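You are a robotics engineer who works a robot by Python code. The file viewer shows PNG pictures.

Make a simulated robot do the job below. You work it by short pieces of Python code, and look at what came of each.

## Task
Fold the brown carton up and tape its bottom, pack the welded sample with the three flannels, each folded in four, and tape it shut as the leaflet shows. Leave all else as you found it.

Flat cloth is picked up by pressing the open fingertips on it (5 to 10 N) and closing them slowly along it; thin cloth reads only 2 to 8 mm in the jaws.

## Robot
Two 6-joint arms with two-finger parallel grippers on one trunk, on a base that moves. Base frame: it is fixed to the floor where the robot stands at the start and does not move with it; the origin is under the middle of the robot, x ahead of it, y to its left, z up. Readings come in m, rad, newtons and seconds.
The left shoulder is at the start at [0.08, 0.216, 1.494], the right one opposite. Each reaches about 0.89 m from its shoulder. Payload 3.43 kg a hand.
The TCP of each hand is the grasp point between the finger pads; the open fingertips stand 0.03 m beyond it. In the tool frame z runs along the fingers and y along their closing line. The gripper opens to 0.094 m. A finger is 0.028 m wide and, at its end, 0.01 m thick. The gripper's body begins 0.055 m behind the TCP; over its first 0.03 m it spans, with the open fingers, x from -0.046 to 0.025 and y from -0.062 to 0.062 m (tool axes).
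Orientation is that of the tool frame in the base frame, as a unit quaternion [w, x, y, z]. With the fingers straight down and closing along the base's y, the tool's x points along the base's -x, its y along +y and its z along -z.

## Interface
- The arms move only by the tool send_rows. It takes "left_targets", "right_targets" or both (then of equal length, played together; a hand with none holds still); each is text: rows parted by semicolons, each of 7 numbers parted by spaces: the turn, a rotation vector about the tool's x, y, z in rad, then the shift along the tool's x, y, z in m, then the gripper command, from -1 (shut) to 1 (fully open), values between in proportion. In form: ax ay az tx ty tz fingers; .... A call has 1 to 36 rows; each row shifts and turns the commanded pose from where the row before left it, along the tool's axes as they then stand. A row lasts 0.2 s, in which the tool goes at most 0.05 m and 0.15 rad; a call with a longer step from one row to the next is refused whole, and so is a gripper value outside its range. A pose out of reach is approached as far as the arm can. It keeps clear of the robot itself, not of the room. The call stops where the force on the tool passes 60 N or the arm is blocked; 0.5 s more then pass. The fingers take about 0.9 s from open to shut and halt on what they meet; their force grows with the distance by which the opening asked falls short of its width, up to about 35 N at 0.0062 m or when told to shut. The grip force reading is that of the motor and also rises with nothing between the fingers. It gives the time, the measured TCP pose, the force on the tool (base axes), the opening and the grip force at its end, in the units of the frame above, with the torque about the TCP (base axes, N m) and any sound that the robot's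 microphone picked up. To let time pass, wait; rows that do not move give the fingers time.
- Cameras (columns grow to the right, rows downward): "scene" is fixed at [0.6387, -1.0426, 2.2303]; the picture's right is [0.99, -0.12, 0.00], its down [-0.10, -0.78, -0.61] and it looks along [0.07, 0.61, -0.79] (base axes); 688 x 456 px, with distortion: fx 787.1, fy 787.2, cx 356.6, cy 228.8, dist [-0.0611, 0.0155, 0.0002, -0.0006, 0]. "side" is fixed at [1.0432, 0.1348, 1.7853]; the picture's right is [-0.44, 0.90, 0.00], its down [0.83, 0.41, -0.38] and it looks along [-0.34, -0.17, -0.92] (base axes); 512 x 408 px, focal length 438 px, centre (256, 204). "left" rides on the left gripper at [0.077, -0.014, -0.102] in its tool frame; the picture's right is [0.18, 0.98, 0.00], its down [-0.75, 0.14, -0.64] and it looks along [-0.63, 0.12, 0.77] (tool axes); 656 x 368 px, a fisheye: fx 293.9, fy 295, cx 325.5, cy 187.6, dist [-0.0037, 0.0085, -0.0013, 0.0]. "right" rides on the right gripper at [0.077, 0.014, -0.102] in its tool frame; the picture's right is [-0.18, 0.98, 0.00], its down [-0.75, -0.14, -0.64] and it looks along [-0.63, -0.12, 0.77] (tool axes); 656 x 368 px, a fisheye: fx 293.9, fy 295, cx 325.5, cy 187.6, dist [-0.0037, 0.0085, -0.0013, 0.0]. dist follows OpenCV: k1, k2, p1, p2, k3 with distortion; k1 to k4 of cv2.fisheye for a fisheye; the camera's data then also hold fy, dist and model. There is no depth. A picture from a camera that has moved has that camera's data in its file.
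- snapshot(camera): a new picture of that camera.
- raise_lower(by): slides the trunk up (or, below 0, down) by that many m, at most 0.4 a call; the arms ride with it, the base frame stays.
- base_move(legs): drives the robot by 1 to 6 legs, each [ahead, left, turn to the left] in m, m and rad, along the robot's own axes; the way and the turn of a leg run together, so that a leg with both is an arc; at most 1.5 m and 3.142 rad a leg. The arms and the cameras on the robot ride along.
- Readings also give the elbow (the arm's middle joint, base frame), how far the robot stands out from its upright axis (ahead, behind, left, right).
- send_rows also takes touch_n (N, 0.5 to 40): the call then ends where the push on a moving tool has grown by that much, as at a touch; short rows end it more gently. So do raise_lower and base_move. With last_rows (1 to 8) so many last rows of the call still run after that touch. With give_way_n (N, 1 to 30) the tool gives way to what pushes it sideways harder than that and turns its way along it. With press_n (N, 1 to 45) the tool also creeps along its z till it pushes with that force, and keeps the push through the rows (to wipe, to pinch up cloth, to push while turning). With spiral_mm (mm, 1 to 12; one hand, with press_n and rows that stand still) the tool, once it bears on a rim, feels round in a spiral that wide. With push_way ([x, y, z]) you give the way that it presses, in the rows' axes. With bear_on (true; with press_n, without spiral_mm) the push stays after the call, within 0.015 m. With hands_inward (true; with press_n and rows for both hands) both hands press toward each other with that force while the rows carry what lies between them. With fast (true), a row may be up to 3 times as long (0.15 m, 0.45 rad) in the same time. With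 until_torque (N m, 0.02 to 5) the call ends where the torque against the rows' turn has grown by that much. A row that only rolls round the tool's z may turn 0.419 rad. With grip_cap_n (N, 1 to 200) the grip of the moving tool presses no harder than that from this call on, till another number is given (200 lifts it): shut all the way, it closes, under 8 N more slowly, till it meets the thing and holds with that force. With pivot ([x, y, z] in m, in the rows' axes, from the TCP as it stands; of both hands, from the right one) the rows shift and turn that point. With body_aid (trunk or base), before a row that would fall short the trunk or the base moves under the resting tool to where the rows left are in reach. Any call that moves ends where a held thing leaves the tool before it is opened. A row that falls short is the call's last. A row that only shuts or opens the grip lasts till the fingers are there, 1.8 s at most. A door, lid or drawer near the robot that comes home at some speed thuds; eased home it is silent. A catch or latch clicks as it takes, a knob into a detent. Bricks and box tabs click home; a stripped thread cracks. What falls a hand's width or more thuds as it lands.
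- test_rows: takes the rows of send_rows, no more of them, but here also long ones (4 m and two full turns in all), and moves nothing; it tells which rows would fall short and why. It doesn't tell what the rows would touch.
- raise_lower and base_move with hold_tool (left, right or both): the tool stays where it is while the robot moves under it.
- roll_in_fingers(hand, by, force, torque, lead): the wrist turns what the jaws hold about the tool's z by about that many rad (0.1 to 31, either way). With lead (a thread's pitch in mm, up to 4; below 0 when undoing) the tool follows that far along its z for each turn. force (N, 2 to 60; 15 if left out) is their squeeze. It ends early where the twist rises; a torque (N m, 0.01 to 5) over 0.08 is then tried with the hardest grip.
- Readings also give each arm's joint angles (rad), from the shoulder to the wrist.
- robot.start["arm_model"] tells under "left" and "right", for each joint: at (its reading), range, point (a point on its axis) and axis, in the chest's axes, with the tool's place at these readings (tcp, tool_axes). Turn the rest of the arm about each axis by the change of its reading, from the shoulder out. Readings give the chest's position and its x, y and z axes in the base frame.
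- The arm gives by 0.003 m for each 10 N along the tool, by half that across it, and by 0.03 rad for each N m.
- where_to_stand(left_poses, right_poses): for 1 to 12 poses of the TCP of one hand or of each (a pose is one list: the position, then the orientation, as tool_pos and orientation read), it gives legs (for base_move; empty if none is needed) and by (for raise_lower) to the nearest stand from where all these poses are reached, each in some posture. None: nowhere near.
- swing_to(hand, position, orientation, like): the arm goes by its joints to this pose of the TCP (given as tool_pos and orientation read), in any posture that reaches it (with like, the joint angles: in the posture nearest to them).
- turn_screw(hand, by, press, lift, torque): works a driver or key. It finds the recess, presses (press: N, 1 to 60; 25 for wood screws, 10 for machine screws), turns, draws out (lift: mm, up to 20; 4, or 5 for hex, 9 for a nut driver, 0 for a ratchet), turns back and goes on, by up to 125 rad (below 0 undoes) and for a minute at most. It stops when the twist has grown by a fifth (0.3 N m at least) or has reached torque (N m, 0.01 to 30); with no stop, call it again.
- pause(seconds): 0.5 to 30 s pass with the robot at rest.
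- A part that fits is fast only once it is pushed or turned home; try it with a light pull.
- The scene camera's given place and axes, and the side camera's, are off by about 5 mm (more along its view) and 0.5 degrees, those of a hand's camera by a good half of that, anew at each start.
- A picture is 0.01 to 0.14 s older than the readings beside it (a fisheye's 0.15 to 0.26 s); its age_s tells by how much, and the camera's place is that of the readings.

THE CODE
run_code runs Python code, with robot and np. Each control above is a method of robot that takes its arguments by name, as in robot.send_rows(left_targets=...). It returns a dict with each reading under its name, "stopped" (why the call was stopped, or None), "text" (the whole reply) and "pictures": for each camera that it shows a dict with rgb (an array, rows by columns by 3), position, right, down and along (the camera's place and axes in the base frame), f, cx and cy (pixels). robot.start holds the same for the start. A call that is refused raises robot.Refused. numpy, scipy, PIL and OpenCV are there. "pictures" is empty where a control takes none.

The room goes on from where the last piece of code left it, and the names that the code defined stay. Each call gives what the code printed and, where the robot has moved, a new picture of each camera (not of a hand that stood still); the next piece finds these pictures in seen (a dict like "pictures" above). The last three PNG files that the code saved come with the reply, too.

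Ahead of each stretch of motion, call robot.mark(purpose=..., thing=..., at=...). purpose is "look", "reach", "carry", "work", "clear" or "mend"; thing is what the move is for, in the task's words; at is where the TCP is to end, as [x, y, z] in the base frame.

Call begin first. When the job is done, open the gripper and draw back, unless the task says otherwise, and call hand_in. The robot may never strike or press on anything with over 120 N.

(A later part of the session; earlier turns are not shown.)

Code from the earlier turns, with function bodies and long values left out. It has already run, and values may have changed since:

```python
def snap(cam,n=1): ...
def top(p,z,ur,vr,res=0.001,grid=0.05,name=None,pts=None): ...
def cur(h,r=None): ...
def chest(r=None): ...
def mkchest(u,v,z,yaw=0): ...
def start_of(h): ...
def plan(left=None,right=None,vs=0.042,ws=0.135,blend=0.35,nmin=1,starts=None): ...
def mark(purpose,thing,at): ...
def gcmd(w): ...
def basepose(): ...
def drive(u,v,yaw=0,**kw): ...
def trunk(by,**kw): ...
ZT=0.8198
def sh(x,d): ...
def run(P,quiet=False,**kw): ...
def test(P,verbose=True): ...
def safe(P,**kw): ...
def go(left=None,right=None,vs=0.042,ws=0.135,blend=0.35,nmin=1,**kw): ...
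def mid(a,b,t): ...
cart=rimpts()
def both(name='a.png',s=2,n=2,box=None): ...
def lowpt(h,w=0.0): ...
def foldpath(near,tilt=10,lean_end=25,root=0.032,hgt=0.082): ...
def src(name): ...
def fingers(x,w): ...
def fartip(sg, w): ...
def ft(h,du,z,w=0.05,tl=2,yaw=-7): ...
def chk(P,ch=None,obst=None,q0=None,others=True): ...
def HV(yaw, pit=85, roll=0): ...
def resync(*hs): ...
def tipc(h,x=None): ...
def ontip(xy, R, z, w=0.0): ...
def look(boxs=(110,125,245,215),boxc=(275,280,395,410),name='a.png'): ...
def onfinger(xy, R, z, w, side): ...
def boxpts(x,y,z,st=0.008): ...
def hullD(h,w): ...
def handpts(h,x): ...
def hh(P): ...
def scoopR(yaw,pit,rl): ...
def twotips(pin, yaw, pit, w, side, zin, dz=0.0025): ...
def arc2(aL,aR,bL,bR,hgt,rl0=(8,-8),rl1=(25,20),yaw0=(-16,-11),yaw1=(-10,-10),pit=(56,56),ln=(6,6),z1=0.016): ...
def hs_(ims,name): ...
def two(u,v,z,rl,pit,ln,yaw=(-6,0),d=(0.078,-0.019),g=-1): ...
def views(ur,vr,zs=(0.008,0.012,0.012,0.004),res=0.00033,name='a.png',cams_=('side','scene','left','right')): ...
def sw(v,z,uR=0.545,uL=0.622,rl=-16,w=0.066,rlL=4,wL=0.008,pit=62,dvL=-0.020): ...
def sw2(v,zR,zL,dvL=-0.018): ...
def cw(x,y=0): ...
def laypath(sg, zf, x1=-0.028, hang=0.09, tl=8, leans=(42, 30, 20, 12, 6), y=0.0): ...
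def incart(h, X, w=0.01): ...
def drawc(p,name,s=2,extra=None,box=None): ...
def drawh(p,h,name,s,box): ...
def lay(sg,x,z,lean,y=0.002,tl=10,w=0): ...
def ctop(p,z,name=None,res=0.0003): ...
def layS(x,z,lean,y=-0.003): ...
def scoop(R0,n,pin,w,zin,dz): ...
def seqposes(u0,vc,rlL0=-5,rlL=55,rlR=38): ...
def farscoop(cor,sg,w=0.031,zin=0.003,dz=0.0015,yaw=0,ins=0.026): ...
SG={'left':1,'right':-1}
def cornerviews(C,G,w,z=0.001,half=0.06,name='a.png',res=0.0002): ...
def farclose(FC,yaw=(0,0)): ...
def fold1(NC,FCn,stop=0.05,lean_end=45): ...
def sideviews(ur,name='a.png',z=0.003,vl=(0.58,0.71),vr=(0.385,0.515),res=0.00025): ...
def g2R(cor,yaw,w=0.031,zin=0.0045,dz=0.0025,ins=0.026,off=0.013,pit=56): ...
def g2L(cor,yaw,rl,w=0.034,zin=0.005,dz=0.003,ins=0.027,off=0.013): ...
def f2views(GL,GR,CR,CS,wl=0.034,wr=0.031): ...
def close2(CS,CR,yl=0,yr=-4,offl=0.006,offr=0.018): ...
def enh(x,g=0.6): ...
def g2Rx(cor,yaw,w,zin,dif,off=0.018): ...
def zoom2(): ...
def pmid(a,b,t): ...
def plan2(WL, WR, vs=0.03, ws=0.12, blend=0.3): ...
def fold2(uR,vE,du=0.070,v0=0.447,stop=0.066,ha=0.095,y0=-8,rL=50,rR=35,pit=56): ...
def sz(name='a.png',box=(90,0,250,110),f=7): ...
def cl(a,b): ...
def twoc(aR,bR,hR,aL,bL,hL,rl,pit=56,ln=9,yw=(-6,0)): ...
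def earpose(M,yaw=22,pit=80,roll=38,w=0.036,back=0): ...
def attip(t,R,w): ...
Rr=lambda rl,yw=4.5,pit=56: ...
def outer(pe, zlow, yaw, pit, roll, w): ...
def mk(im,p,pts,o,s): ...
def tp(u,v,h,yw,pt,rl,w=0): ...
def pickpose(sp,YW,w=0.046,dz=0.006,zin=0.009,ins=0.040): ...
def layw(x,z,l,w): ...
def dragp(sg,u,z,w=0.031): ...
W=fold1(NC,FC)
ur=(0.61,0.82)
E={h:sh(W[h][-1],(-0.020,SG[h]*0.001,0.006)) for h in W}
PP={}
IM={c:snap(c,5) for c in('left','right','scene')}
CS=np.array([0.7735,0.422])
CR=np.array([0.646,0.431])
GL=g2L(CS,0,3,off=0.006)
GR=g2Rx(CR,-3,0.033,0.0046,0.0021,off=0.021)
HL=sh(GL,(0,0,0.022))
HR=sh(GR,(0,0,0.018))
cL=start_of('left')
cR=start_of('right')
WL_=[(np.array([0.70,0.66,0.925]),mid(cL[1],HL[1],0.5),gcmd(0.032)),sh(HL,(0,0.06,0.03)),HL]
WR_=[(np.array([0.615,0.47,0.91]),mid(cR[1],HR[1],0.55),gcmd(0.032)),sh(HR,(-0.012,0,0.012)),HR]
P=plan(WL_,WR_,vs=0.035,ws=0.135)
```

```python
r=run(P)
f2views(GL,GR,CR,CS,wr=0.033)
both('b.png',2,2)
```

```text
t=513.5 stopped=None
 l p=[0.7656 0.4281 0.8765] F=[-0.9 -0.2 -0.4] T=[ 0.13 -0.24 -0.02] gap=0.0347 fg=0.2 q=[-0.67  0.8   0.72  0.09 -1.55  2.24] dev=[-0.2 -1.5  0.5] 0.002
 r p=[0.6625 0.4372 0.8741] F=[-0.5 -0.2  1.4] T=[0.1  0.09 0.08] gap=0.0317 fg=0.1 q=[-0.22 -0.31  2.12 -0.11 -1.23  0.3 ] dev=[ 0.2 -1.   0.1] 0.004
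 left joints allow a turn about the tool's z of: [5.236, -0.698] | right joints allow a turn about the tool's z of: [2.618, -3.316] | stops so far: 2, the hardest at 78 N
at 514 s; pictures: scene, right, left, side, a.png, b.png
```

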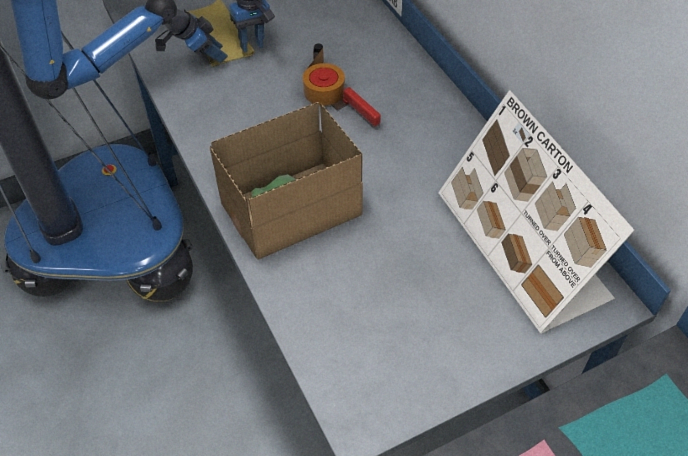

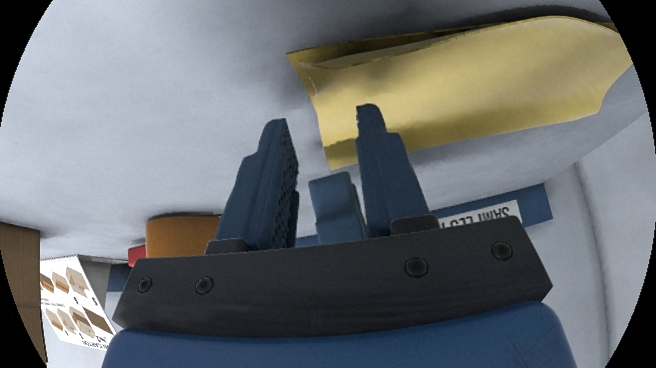

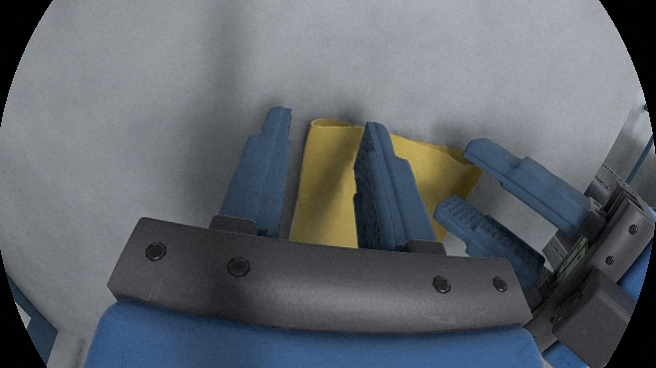

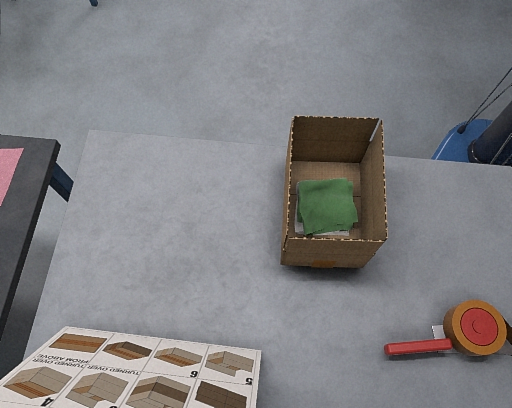

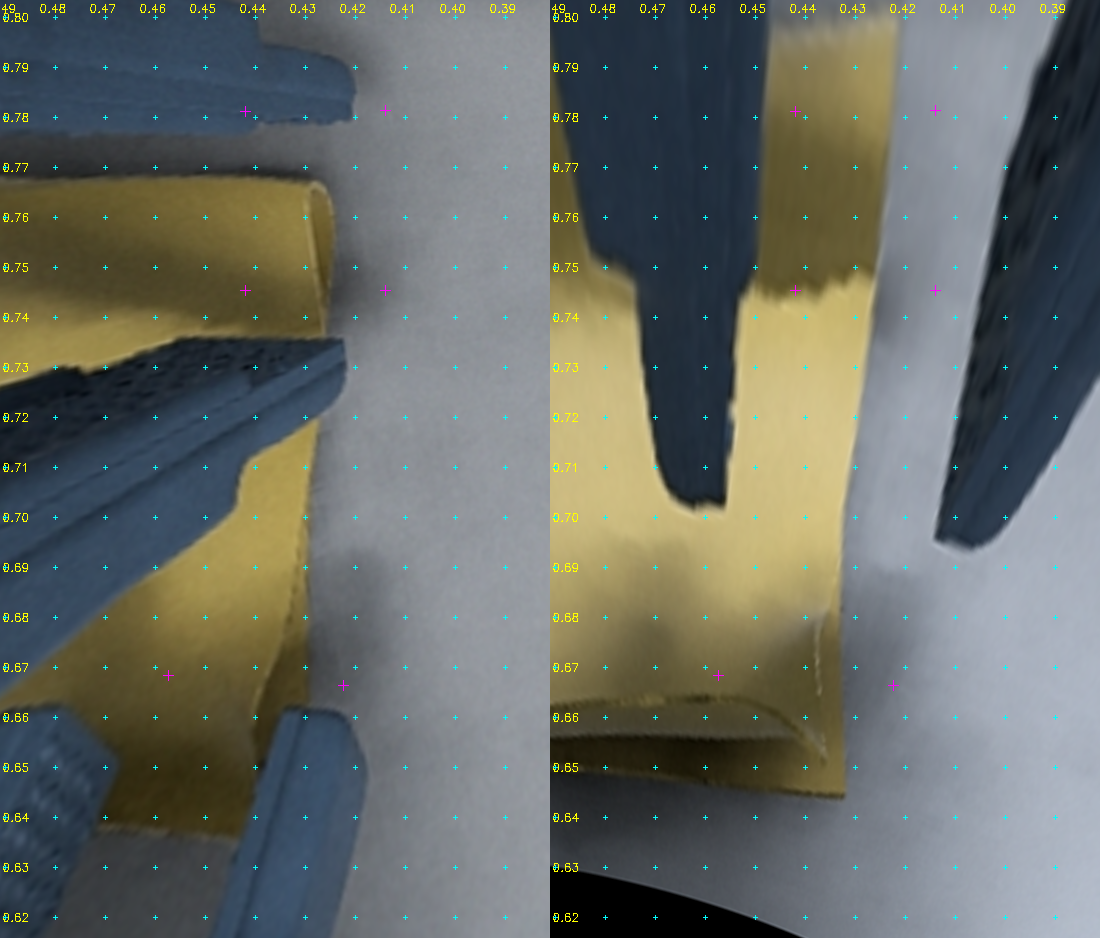

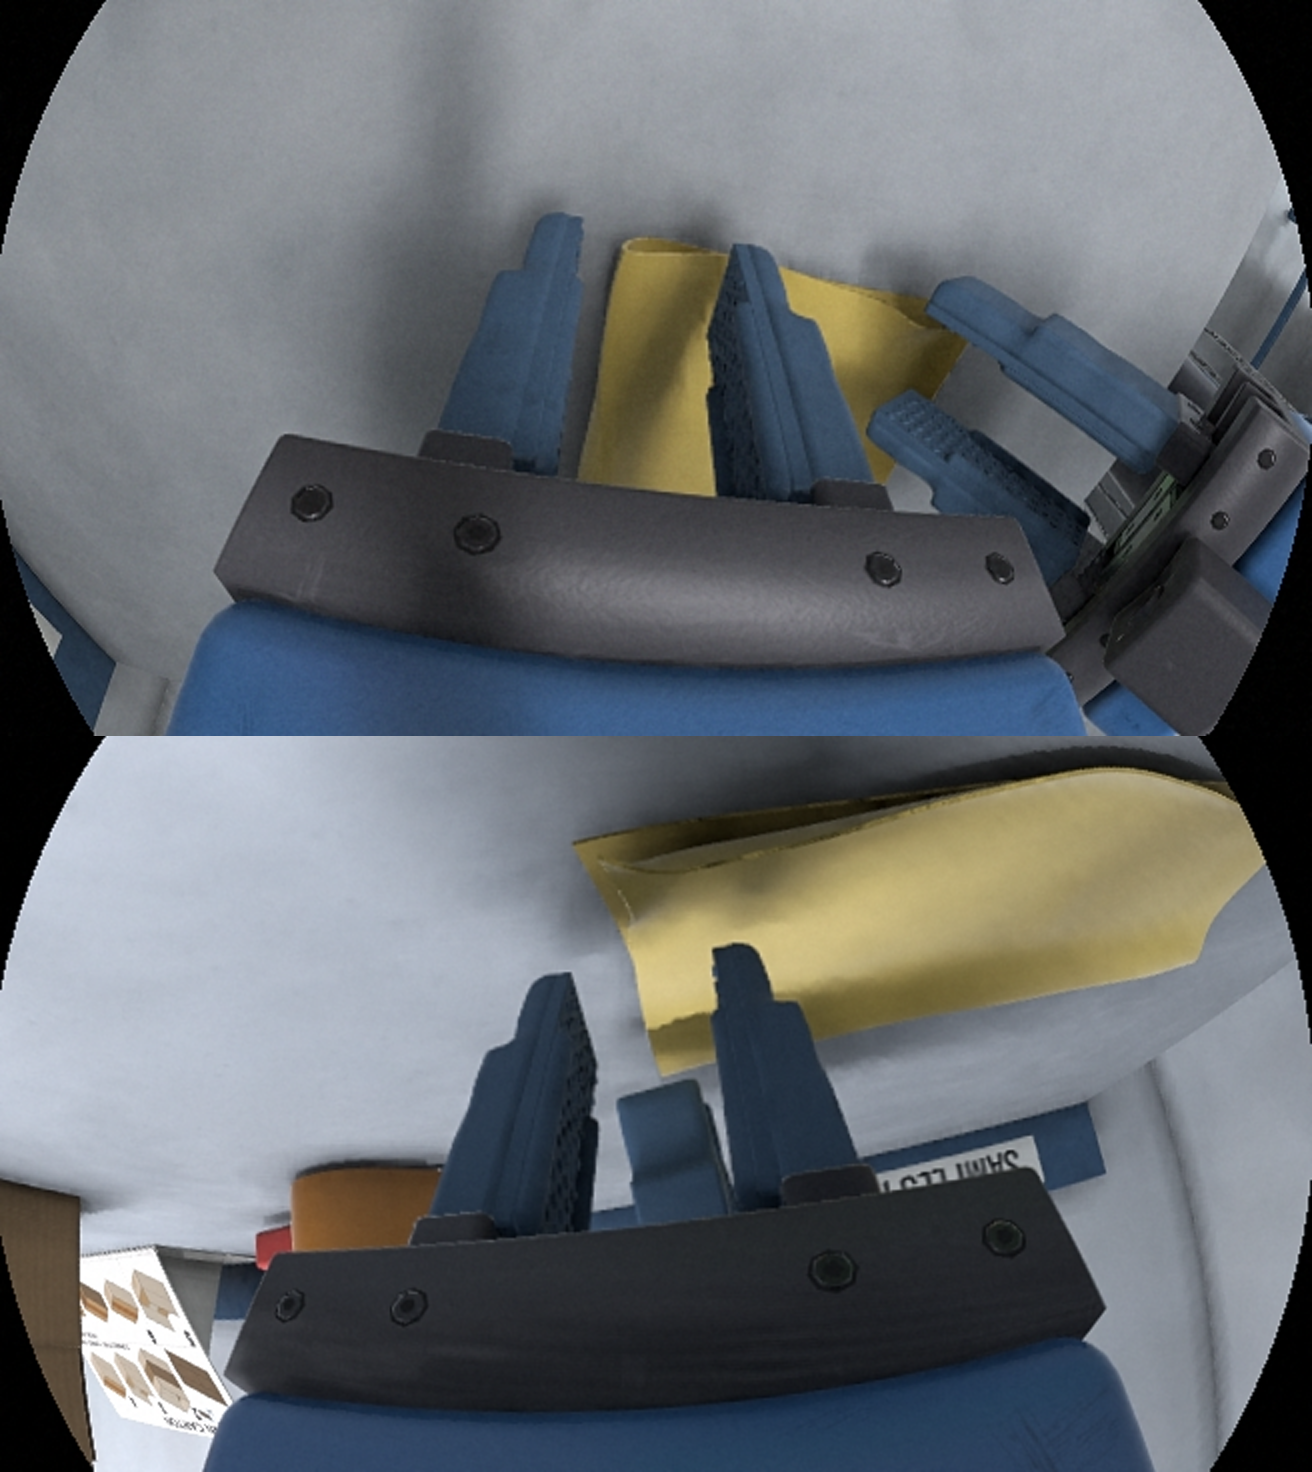

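```python
CS=np.array([0.7705,0.4245]); CR=np.array([0.646,0.432])
wl=[0.034]*2+[0.029,0.024,0.020,0.0165,0.013]; wr=[0.033]*2+[0.0285,0.024,0.020,0.0165,0.013]
A=[g2L(CS,0,3,w,dz=0.002+0.001*(w-0.013)/0.021,off=0.006) for w in wl]
B=[g2Rx(CR,-3,w,0.0044,d,off=0.020) for w,d in zip(wr,(0.0022,0.0022,0.0022,0.0022,0.0021,0.002,0.0018))]
PC={'left':A+[A[-1][:2]+(-1,)]*2,'right':B+[B[-1][:2]+(-1,)]*2}; print(hh(PC))
r=go([A[0]],[B[0]],vs=0.012,quiet=True)
r=run(PC,press_n=8)
for h in('left','right'): print([ (f[f[:,2].argmin()]-[0,0,ZT]).round(4) for f in fingers(cur(h),r[h+'_finger_gap'])])
zoom2()
```

```text
[0.028 0.028 0.026 0.024 0.023 0.022 0.022 0.022 0.022]
t=521.1 stopped=None
 l p=[0.754  0.4301 0.852 ] F=[0.7 0.4 7.5] T=[0.41 0.02 0.21] gap=0.0088 fg=35.1 q=[-0.67  0.82  0.61  0.12 -1.48  2.23]
 r p=[0.6651 0.4471 0.8543] F=[-0.4 -1.9  8.6] T=[ 0.27 -0.08  0.15] gap=0.0038 fg=8.4 q=[-0.22 -0.31  2.05 -0.07 -1.14  0.32]
 left joints allow a turn about the tool's z of: [5.236, -0.698] | right joints allow a turn about the tool's z of: [2.618, -3.316] | stops so far: 2, the hardest at 78 N
[array([0.745 , 0.4425, 0.0024]), array([0.7607, 0.4426, 0.001 ])]
[array([0.6708, 0.4534, 0.0024]), array([0.67  , 0.4427, 0.0016])]
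at 521 s; pictures: scene, right, left, side, a.png
```

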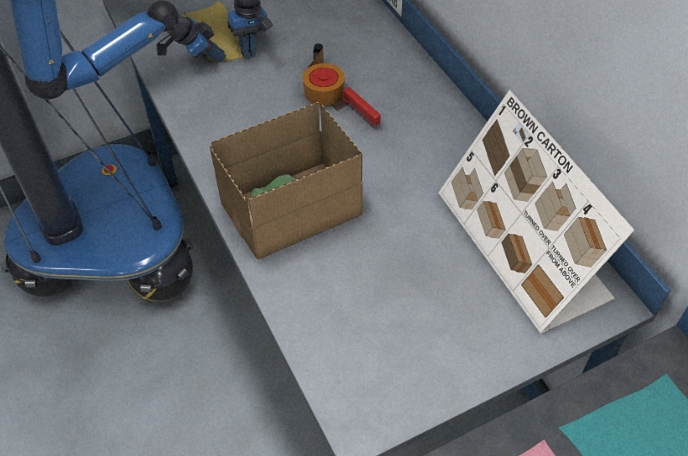

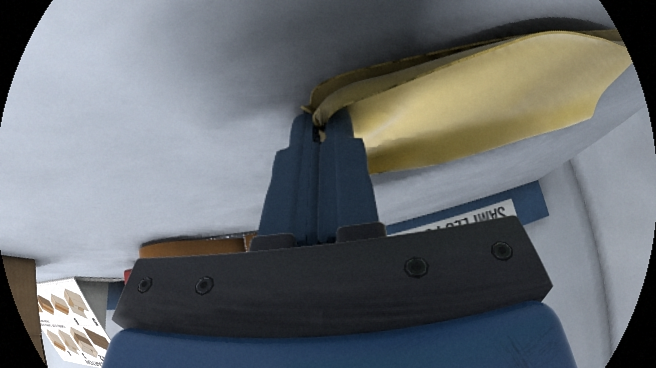

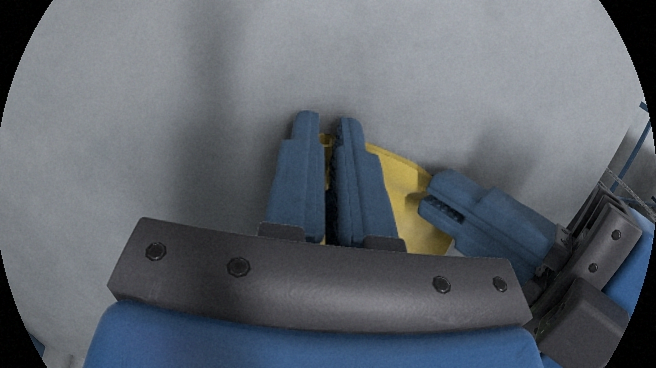

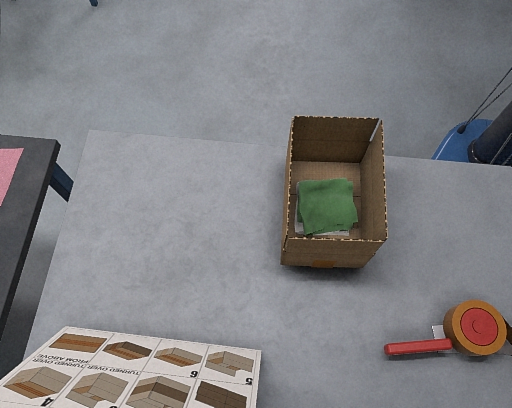

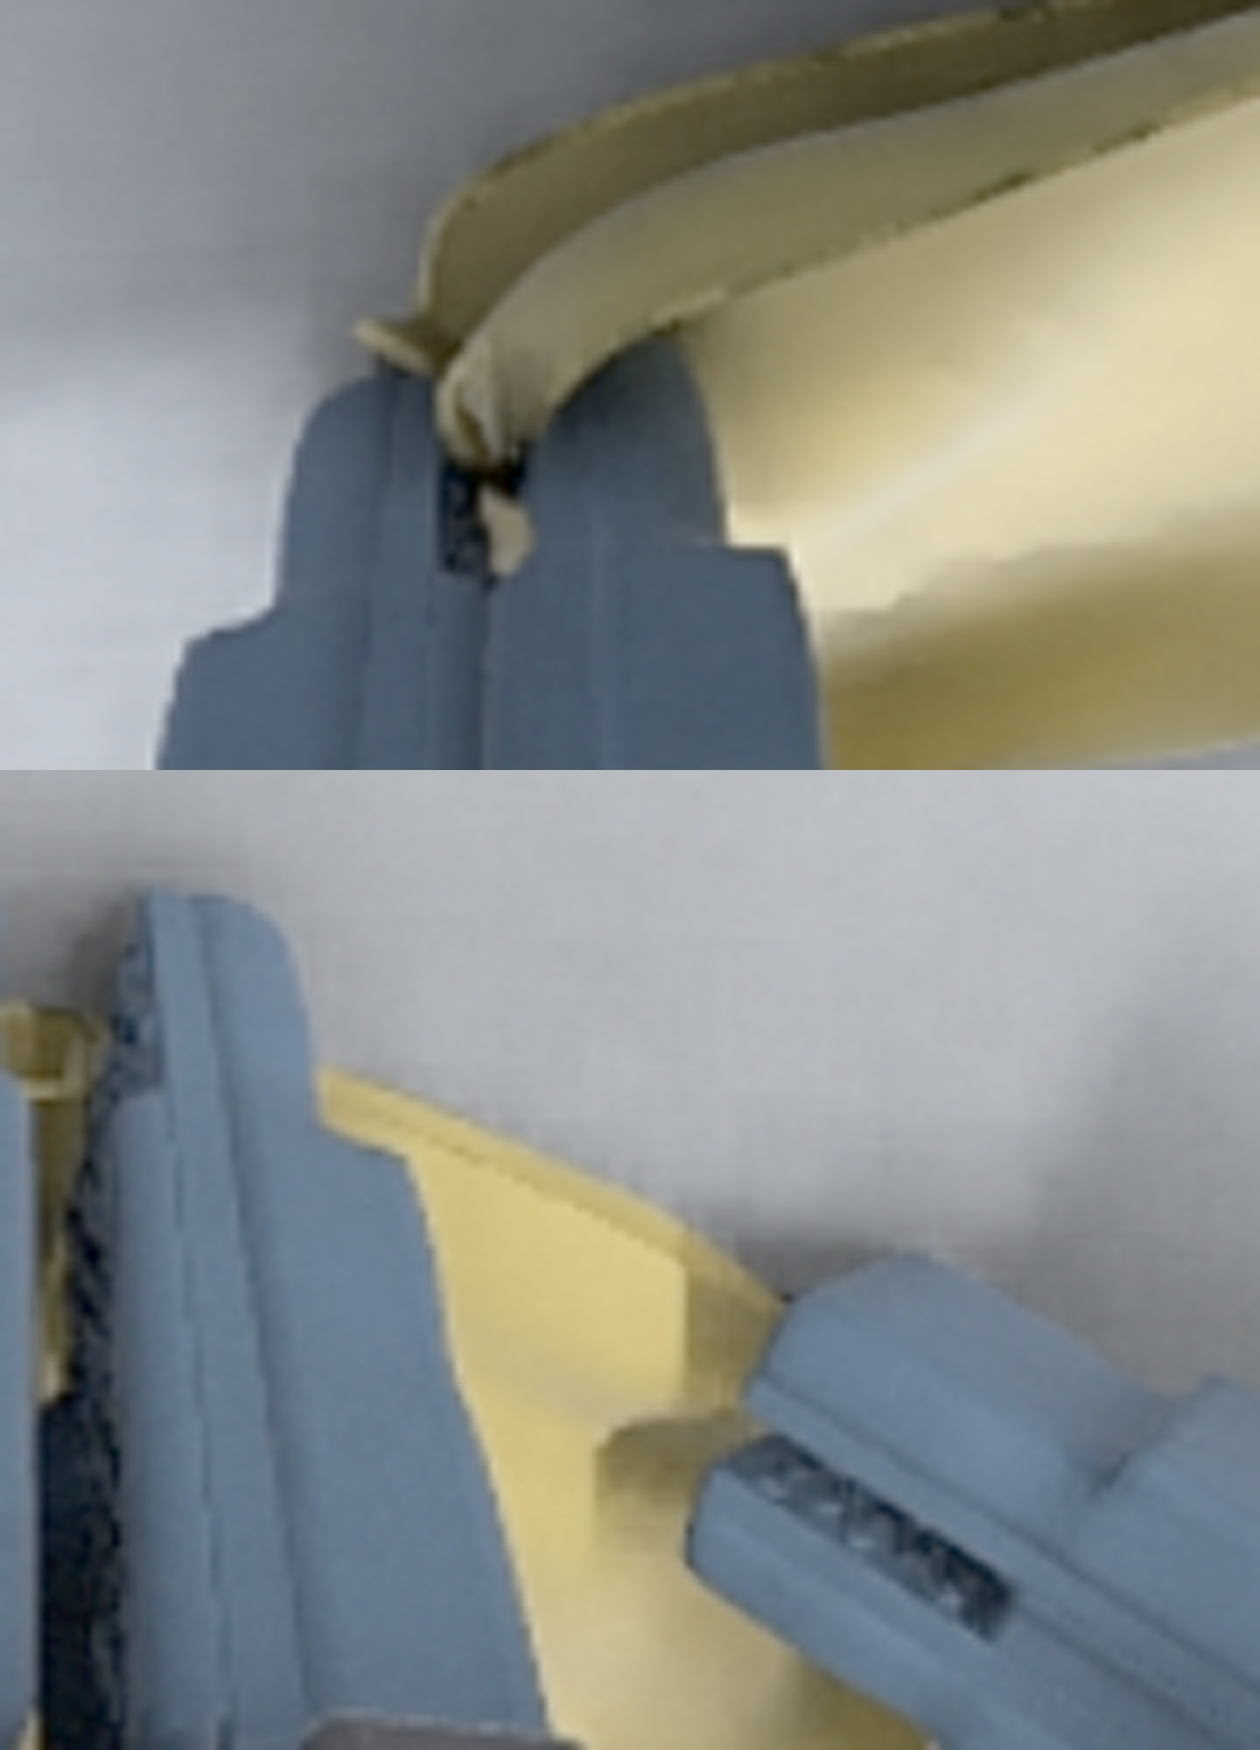

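```python
NL=np.array([0.645,0.688]); YC=0.0; print(tipc('left'),tipc('right'))
aR=0.037; aL=0.108
K1=[twoc(aR,0.239,0.014,aL,0.260,0.013,(6,3),ln=8,yw=(0,-3)),
    twoc(aR,0.190,0.060,aL,0.210,0.055,(20,10),yw=(-2,-2)),
    twoc(aR-0.002,0.130,0.109,aL,0.146,0.099,(40,20),yw=(-5,-2))]
K2=[twoc(aR-0.003,0.092,0.076,aL,0.108,0.068,(50,26),yw=(-5,-1)),
    twoc(aR-0.004,0.052,0.032,aL,0.070,0.027,(55,30),yw=(-5,0))]
resync()
P=plan([k[0] for k in K1],[k[1] for k in K1],vs=0.022,ws=0.12); print(hh(P)); chk(P,chest(),cart)
P2=plan([k[0] for k in K2],[k[1] for k in K2],vs=0.018,ws=0.12,starts={'left':K1[-1][0],'right':K1[-1][1]})
b=basepose()
for z in(1.36,1.42): chk(P2,mkchest(b[0][0],b[0][1],z,b[1]),cart)
print(test({h:P[h]+P2[h] for h in P}))
mark('work','yellow flannel',K2[-1][1][0])
r=safe(P)
both('b.png',2,2); sz('c.png',(160,0,320,110))
```

```text
[0.7505 0.4285 0.8222] [0.6822 0.449  0.8297]
[0.021 0.022 0.023 0.024 0.025 0.026 0.028 0.03  0.031 0.032]
left mar [1.21 1.36 0.61 2.12 0.17 0.79]  min|q6| 1.51 maxdq 0.17 Dmax 0.668 end [-0.25  0.46  1.4   0.74 -1.84  1.89] | carton 0.357@0 mast 0.076 lowest 0.0081
right mar [1.07 0.85 0.46 2.19 0.2  2.51]  min|q6| 1.17 maxdq 0.11 Dmax 0.420 end [-0.8   0.04  2.04 -0.67 -1.81  0.47] | carton 0.390@4 mast 0.044 lowest 0.0049
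arms 0.008@0 of 10 (end 0.021)
left mar [1.64 1.55 1.08 1.92 0.17 1.13]  min|q6| 1.77 maxdq 0.06 Dmax 0.616 end [-0.    0.41  1.12  0.94 -1.77  1.49] | carton 0.553@0 mast 0.087 lowest 0.0274
right mar [0.88 1.2  0.55 2.08 0.2  2.32]  min|q6| 1.73 maxdq 0.07 Dmax 0.539 end [-0.99  0.2   1.55 -0.78 -1.73  0.68] | carton 0.409@0 mast 0.020 lowest 0.0340
arms -0.013@8 of 9 (end -0.013)
left mar [1.64 1.57 0.78 1.94 0.3  1.26]  min|q6| 1.62 maxdq 0.08 Dmax 0.654 end [-0.    0.48  0.81  0.92 -1.62  1.3 ] | carton 0.553@0 mast 0.087 lowest 0.0274
right mar [0.88 1.16 0.69 2.09 0.34 2.19]  min|q6| 1.60 maxdq 0.08 Dmax 0.578 end [-0.99  0.21  1.35 -0.77 -1.6   0.82] | carton 0.406@0 mast 0.025 lowest 0.0340
arms 0.007@6 of 9 (end 0.012)
TEST: right hand would fall short: row 17, 18, 19 (row 17: the arm would meet the other arm; short by 0.006 m and 0.0 rad; another posture of the arm reaches the last pose; with body_aid the robot looks for a place from which the rows are in reach)
False
t=523.6 stopped=None
 l p=[0.758  0.5614 0.946 ] F=[-1.4  0.5 -0.9] T=[-0.01  0.27  0.  ] gap=0.0082 fg=34.7 q=[-0.25  0.45  1.4   0.74 -1.84  1.87] dev=[-1.4  0.8 -5.3] 0.005
 r p=[0.6652 0.5678 0.958 ] F=[ 0.  -1.4 -0.8] T=[ 0.1  -0.29  0.2 ] gap=0.0029 fg=4.7 q=[-0.8   0.04  2.03 -0.67 -1.8   0.48] dev=[ 1.7  0.7 -4.6] 0.005
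 left joints allow a turn about the tool's z of: [4.887, -1.047] | right joints allow a turn about the tool's z of: [1.396, -3.491] | stops so far: 2, the hardest at 78 N
at 524 s; pictures: scene, right, left, side, b.png, c.png
```

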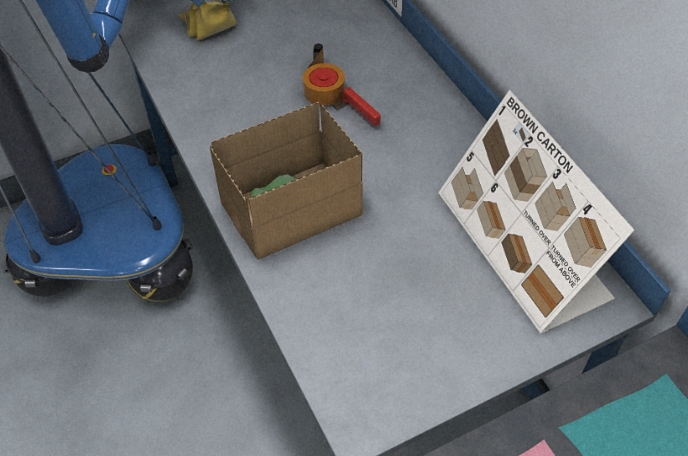

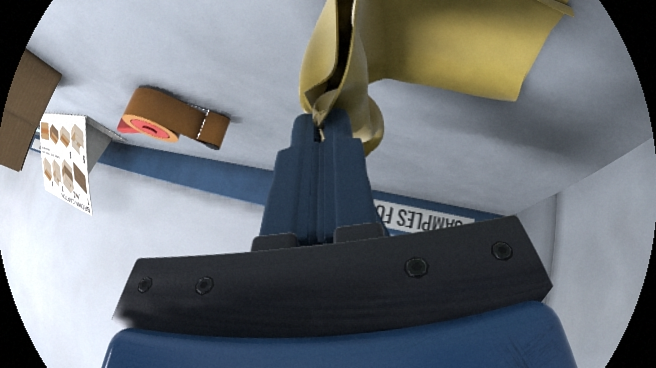

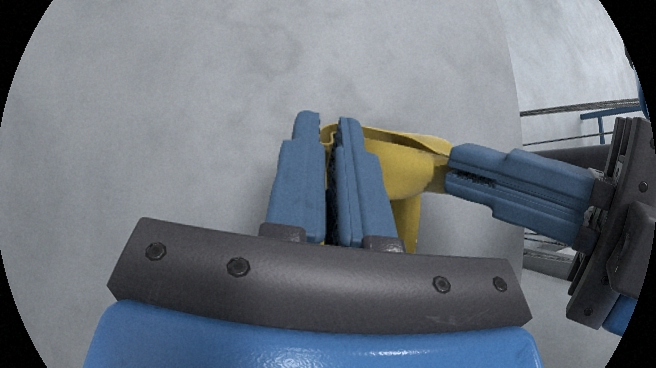

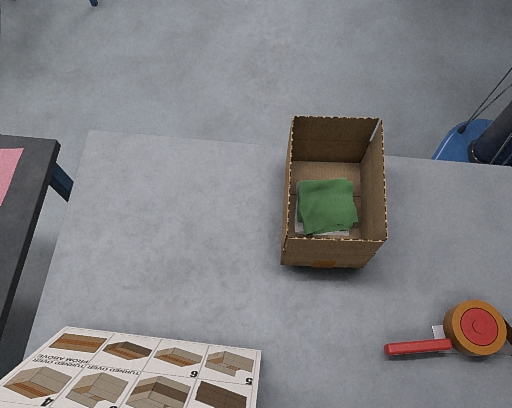

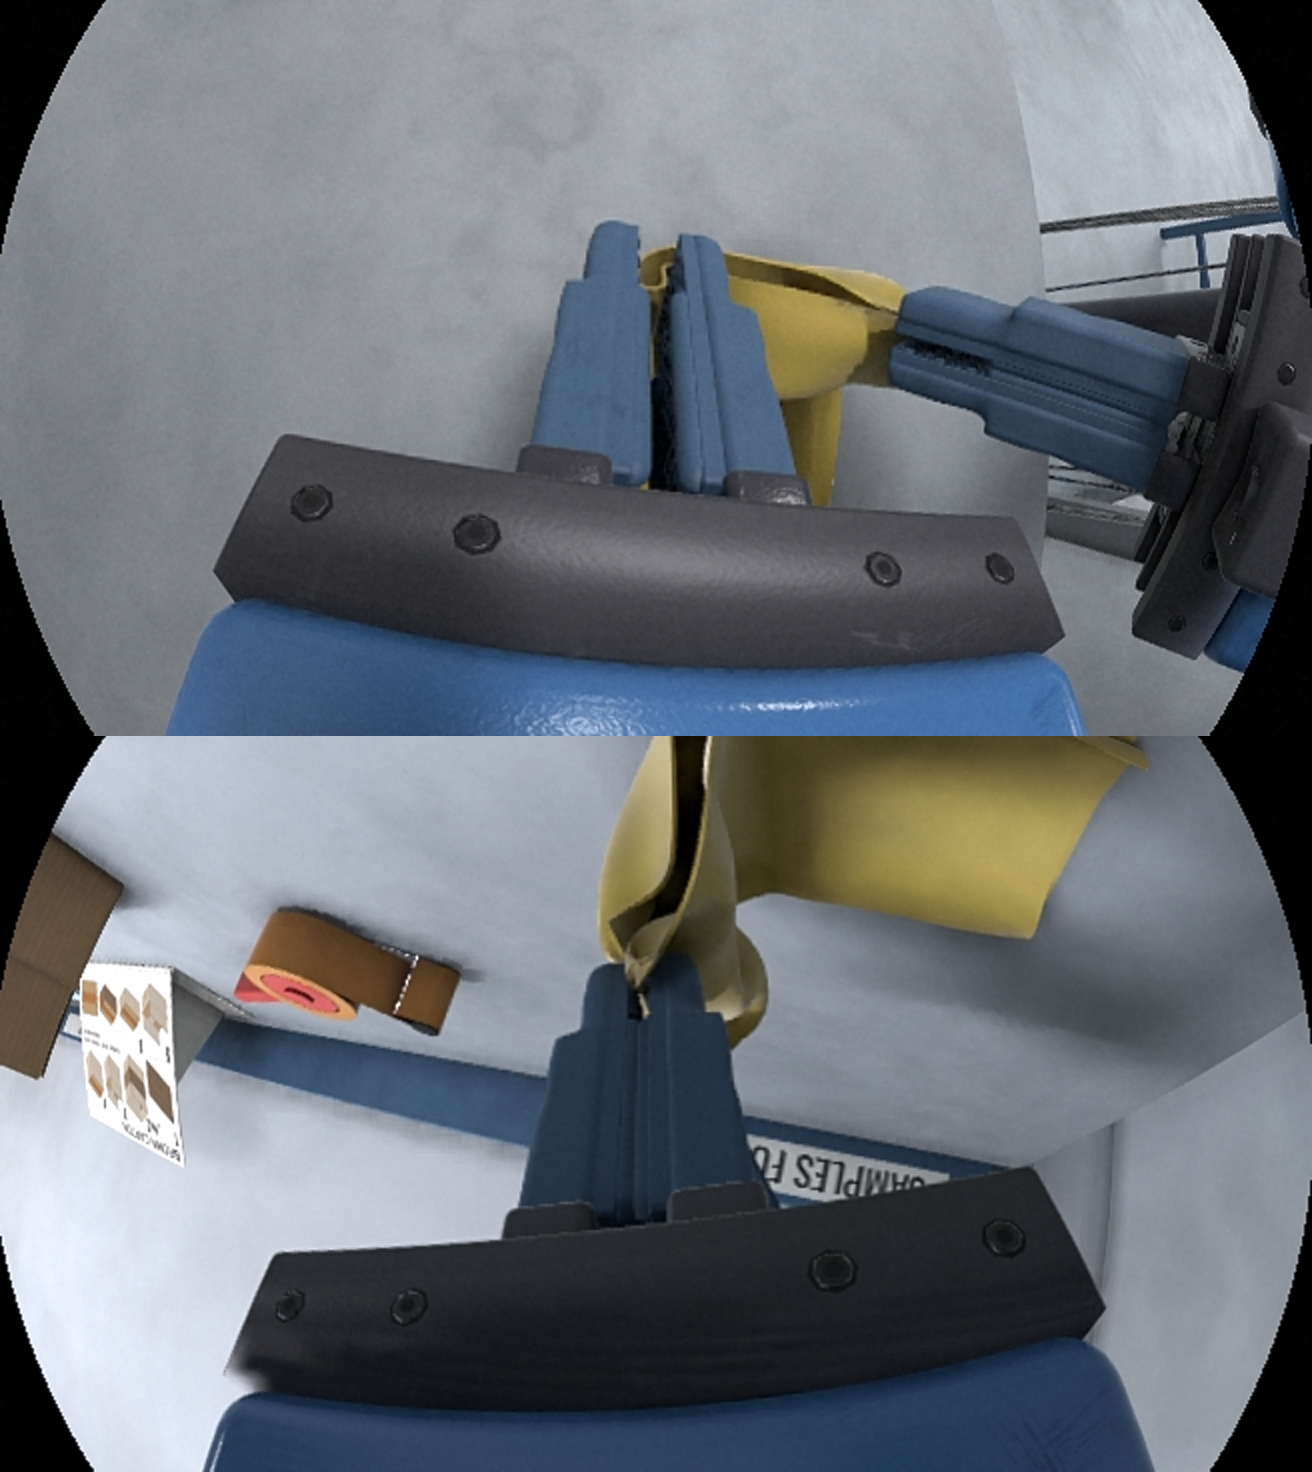

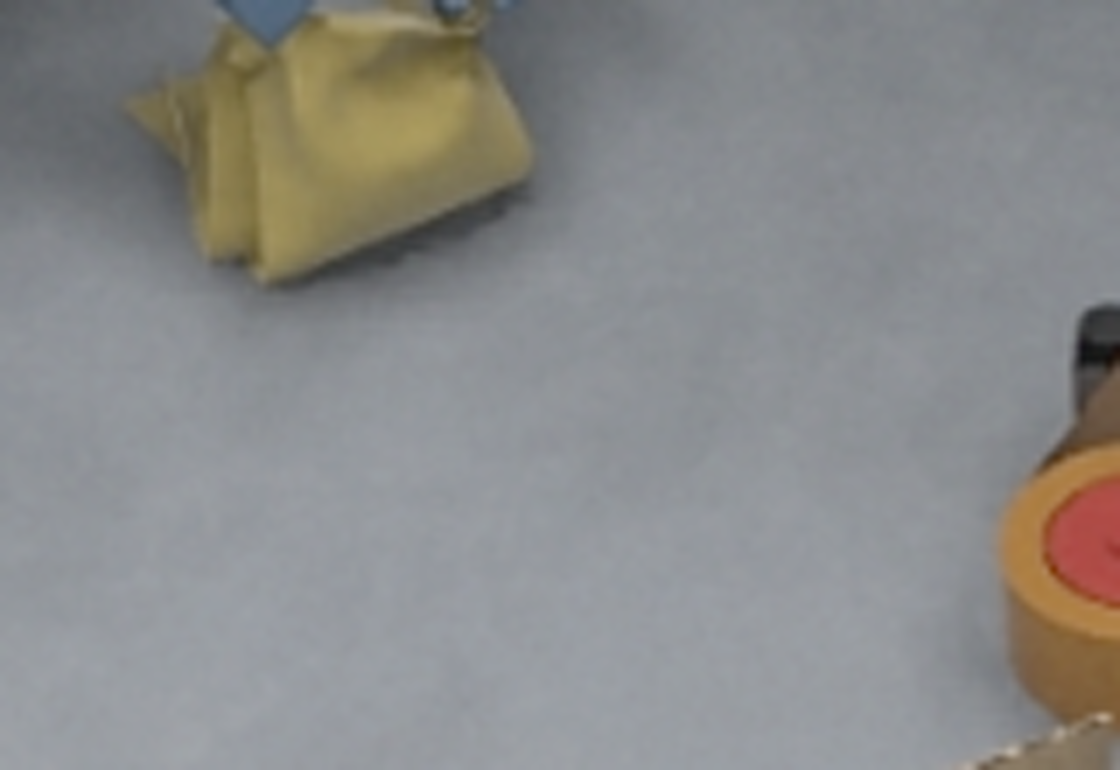

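```python
r=trunk(0.07,hold_tool='both')
IM={c:snap(c,5) for c in('left','right','scene')}
ur=(0.61,0.81); vr=(0.50,0.73)
hs_([top(IM['scene'],ZT+0.004,ur,vr,0.00035,0.01),top(IM['right'],ZT+0.004,ur,vr,0.00035,0.01)],'a.png')
print(tipc('left'),tipc('right'))
P2=plan([k[0] for k in K2],[k[1] for k in K2],vs=0.018,ws=0.12); chk(P2,chest(),cart); print(test(P2))
```

```text
t=525.2 stopped=None
 l p=[0.7582 0.5613 0.9454] F=[-1.8  1.1  0.1] T=[-0.08  0.24  0.13] gap=0.0082 fg=35.1 q=[-0.25  0.44  1.2   0.72 -1.68  1.73]
 r p=[0.6658 0.5673 0.9572] F=[ 0.5  0.  -0.1] T=[ 0.04 -0.01  0.09] gap=0.0029 fg=3.8 q=[-0.8  -0.01  1.86 -0.65 -1.64  0.61]
 stops so far: 2, the hardest at 78 N
chest [0.2306 0.5957 1.4277]
[0.7518 0.5427 0.9227] [0.6821 0.558  0.9338]
left mar [1.64 1.58 0.71 1.94 0.33 1.29]  min|q6| 1.59 maxdq 0.09 Dmax 0.660 end [-0.02  0.5   0.74  0.92 -1.59  1.27] | carton 0.555@0 mast 0.087 lowest 0.0274
right mar [0.89 1.15 0.73 2.09 0.37 2.17]  min|q6| 1.58 maxdq 0.09 Dmax 0.581 end [-0.98  0.2   1.33 -0.77 -1.58  0.83] | carton 0.409@0 mast 0.026 lowest 0.0340
arms 0.013@4 of 8 (end 0.021)
TEST: every row is in reach
True
at 525 s; pictures: scene, side, a.png
```

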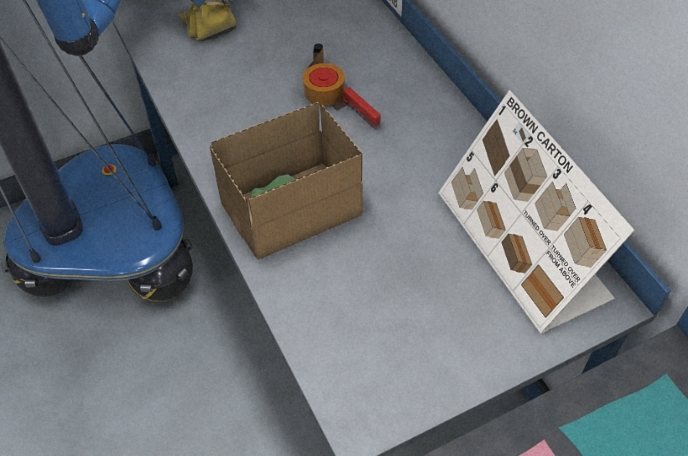

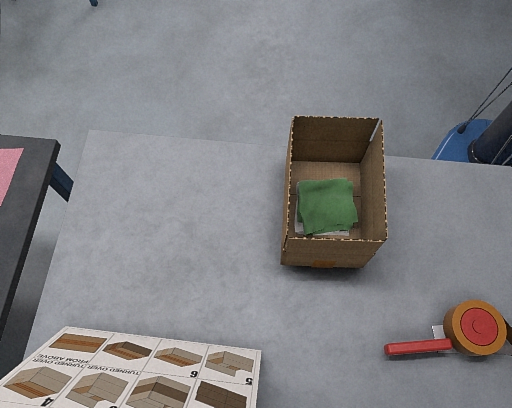

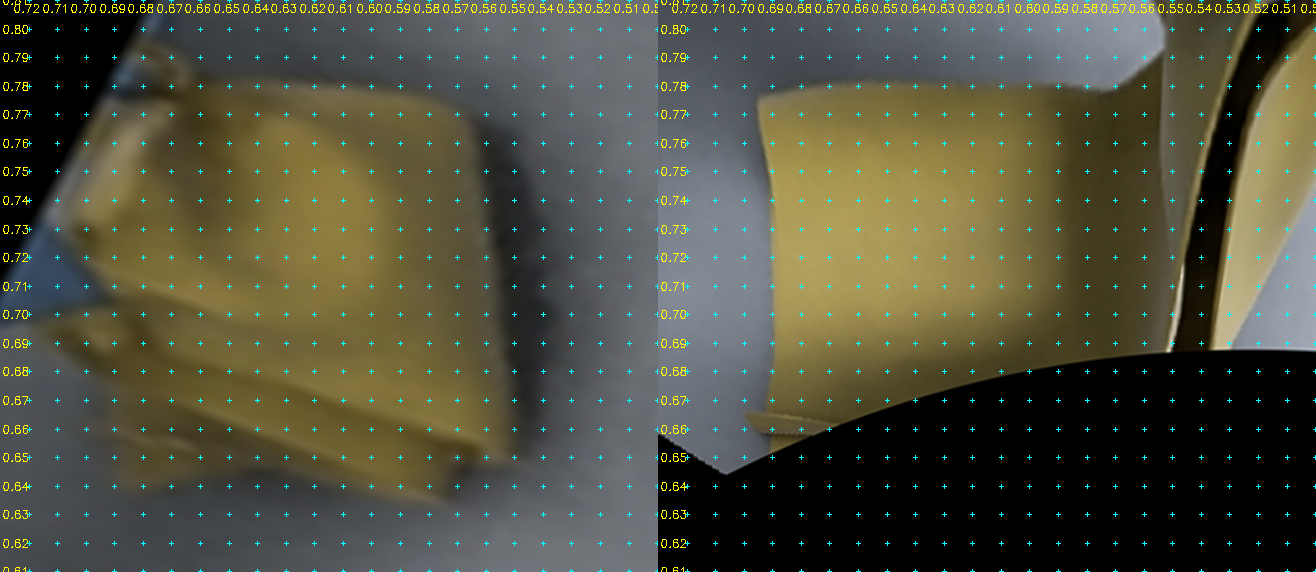

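```python
K2=[twoc(aR-0.002,0.116,0.105,aL,0.134,0.094,(43,22),yw=(-5,-2))]+K2
P2=plan([k[0] for k in K2],[k[1] for k in K2],vs=0.018,ws=0.12)
r=safe(P2)
IM={c:snap(c,5) for c in('left','right','scene')}
hs_([top(IM['left'],ZT+0.006,ur,vr,0.00035,0.01),top(IM['right'],ZT+0.004,ur,vr,0.00035,0.01)],'a.png')
both('b.png',2,2); sz('c.png',(160,0,320,110))
```

```text
t=527.6 stopped=None
 l p=[0.758  0.6418 0.8757] F=[-4.2  0.8  0. ] T=[-0.13  0.19  0.02] gap=0.0083 fg=34.9 q=[-0.02  0.5   0.76  0.92 -1.6   1.27] dev=[-1.8  0.  -0.2] 0.007
 r p=[0.6622 0.6489 0.8857] F=[3.7 0.3 0.5] T=[-0.18 -0.12  0.22] gap=0.0029 fg=4.6 q=[-0.98  0.2   1.34 -0.77 -1.58  0.83] dev=[0.9 0.5 0.9] 0.006
 left joints allow a turn about the tool's z of: [4.189, -1.745] | right joints allow a turn about the tool's z of: [2.094, -3.84] | stops so far: 2, the hardest at 78 N
at 528 s; pictures: scene, right, left, side, a.png, b.png, c.png
```

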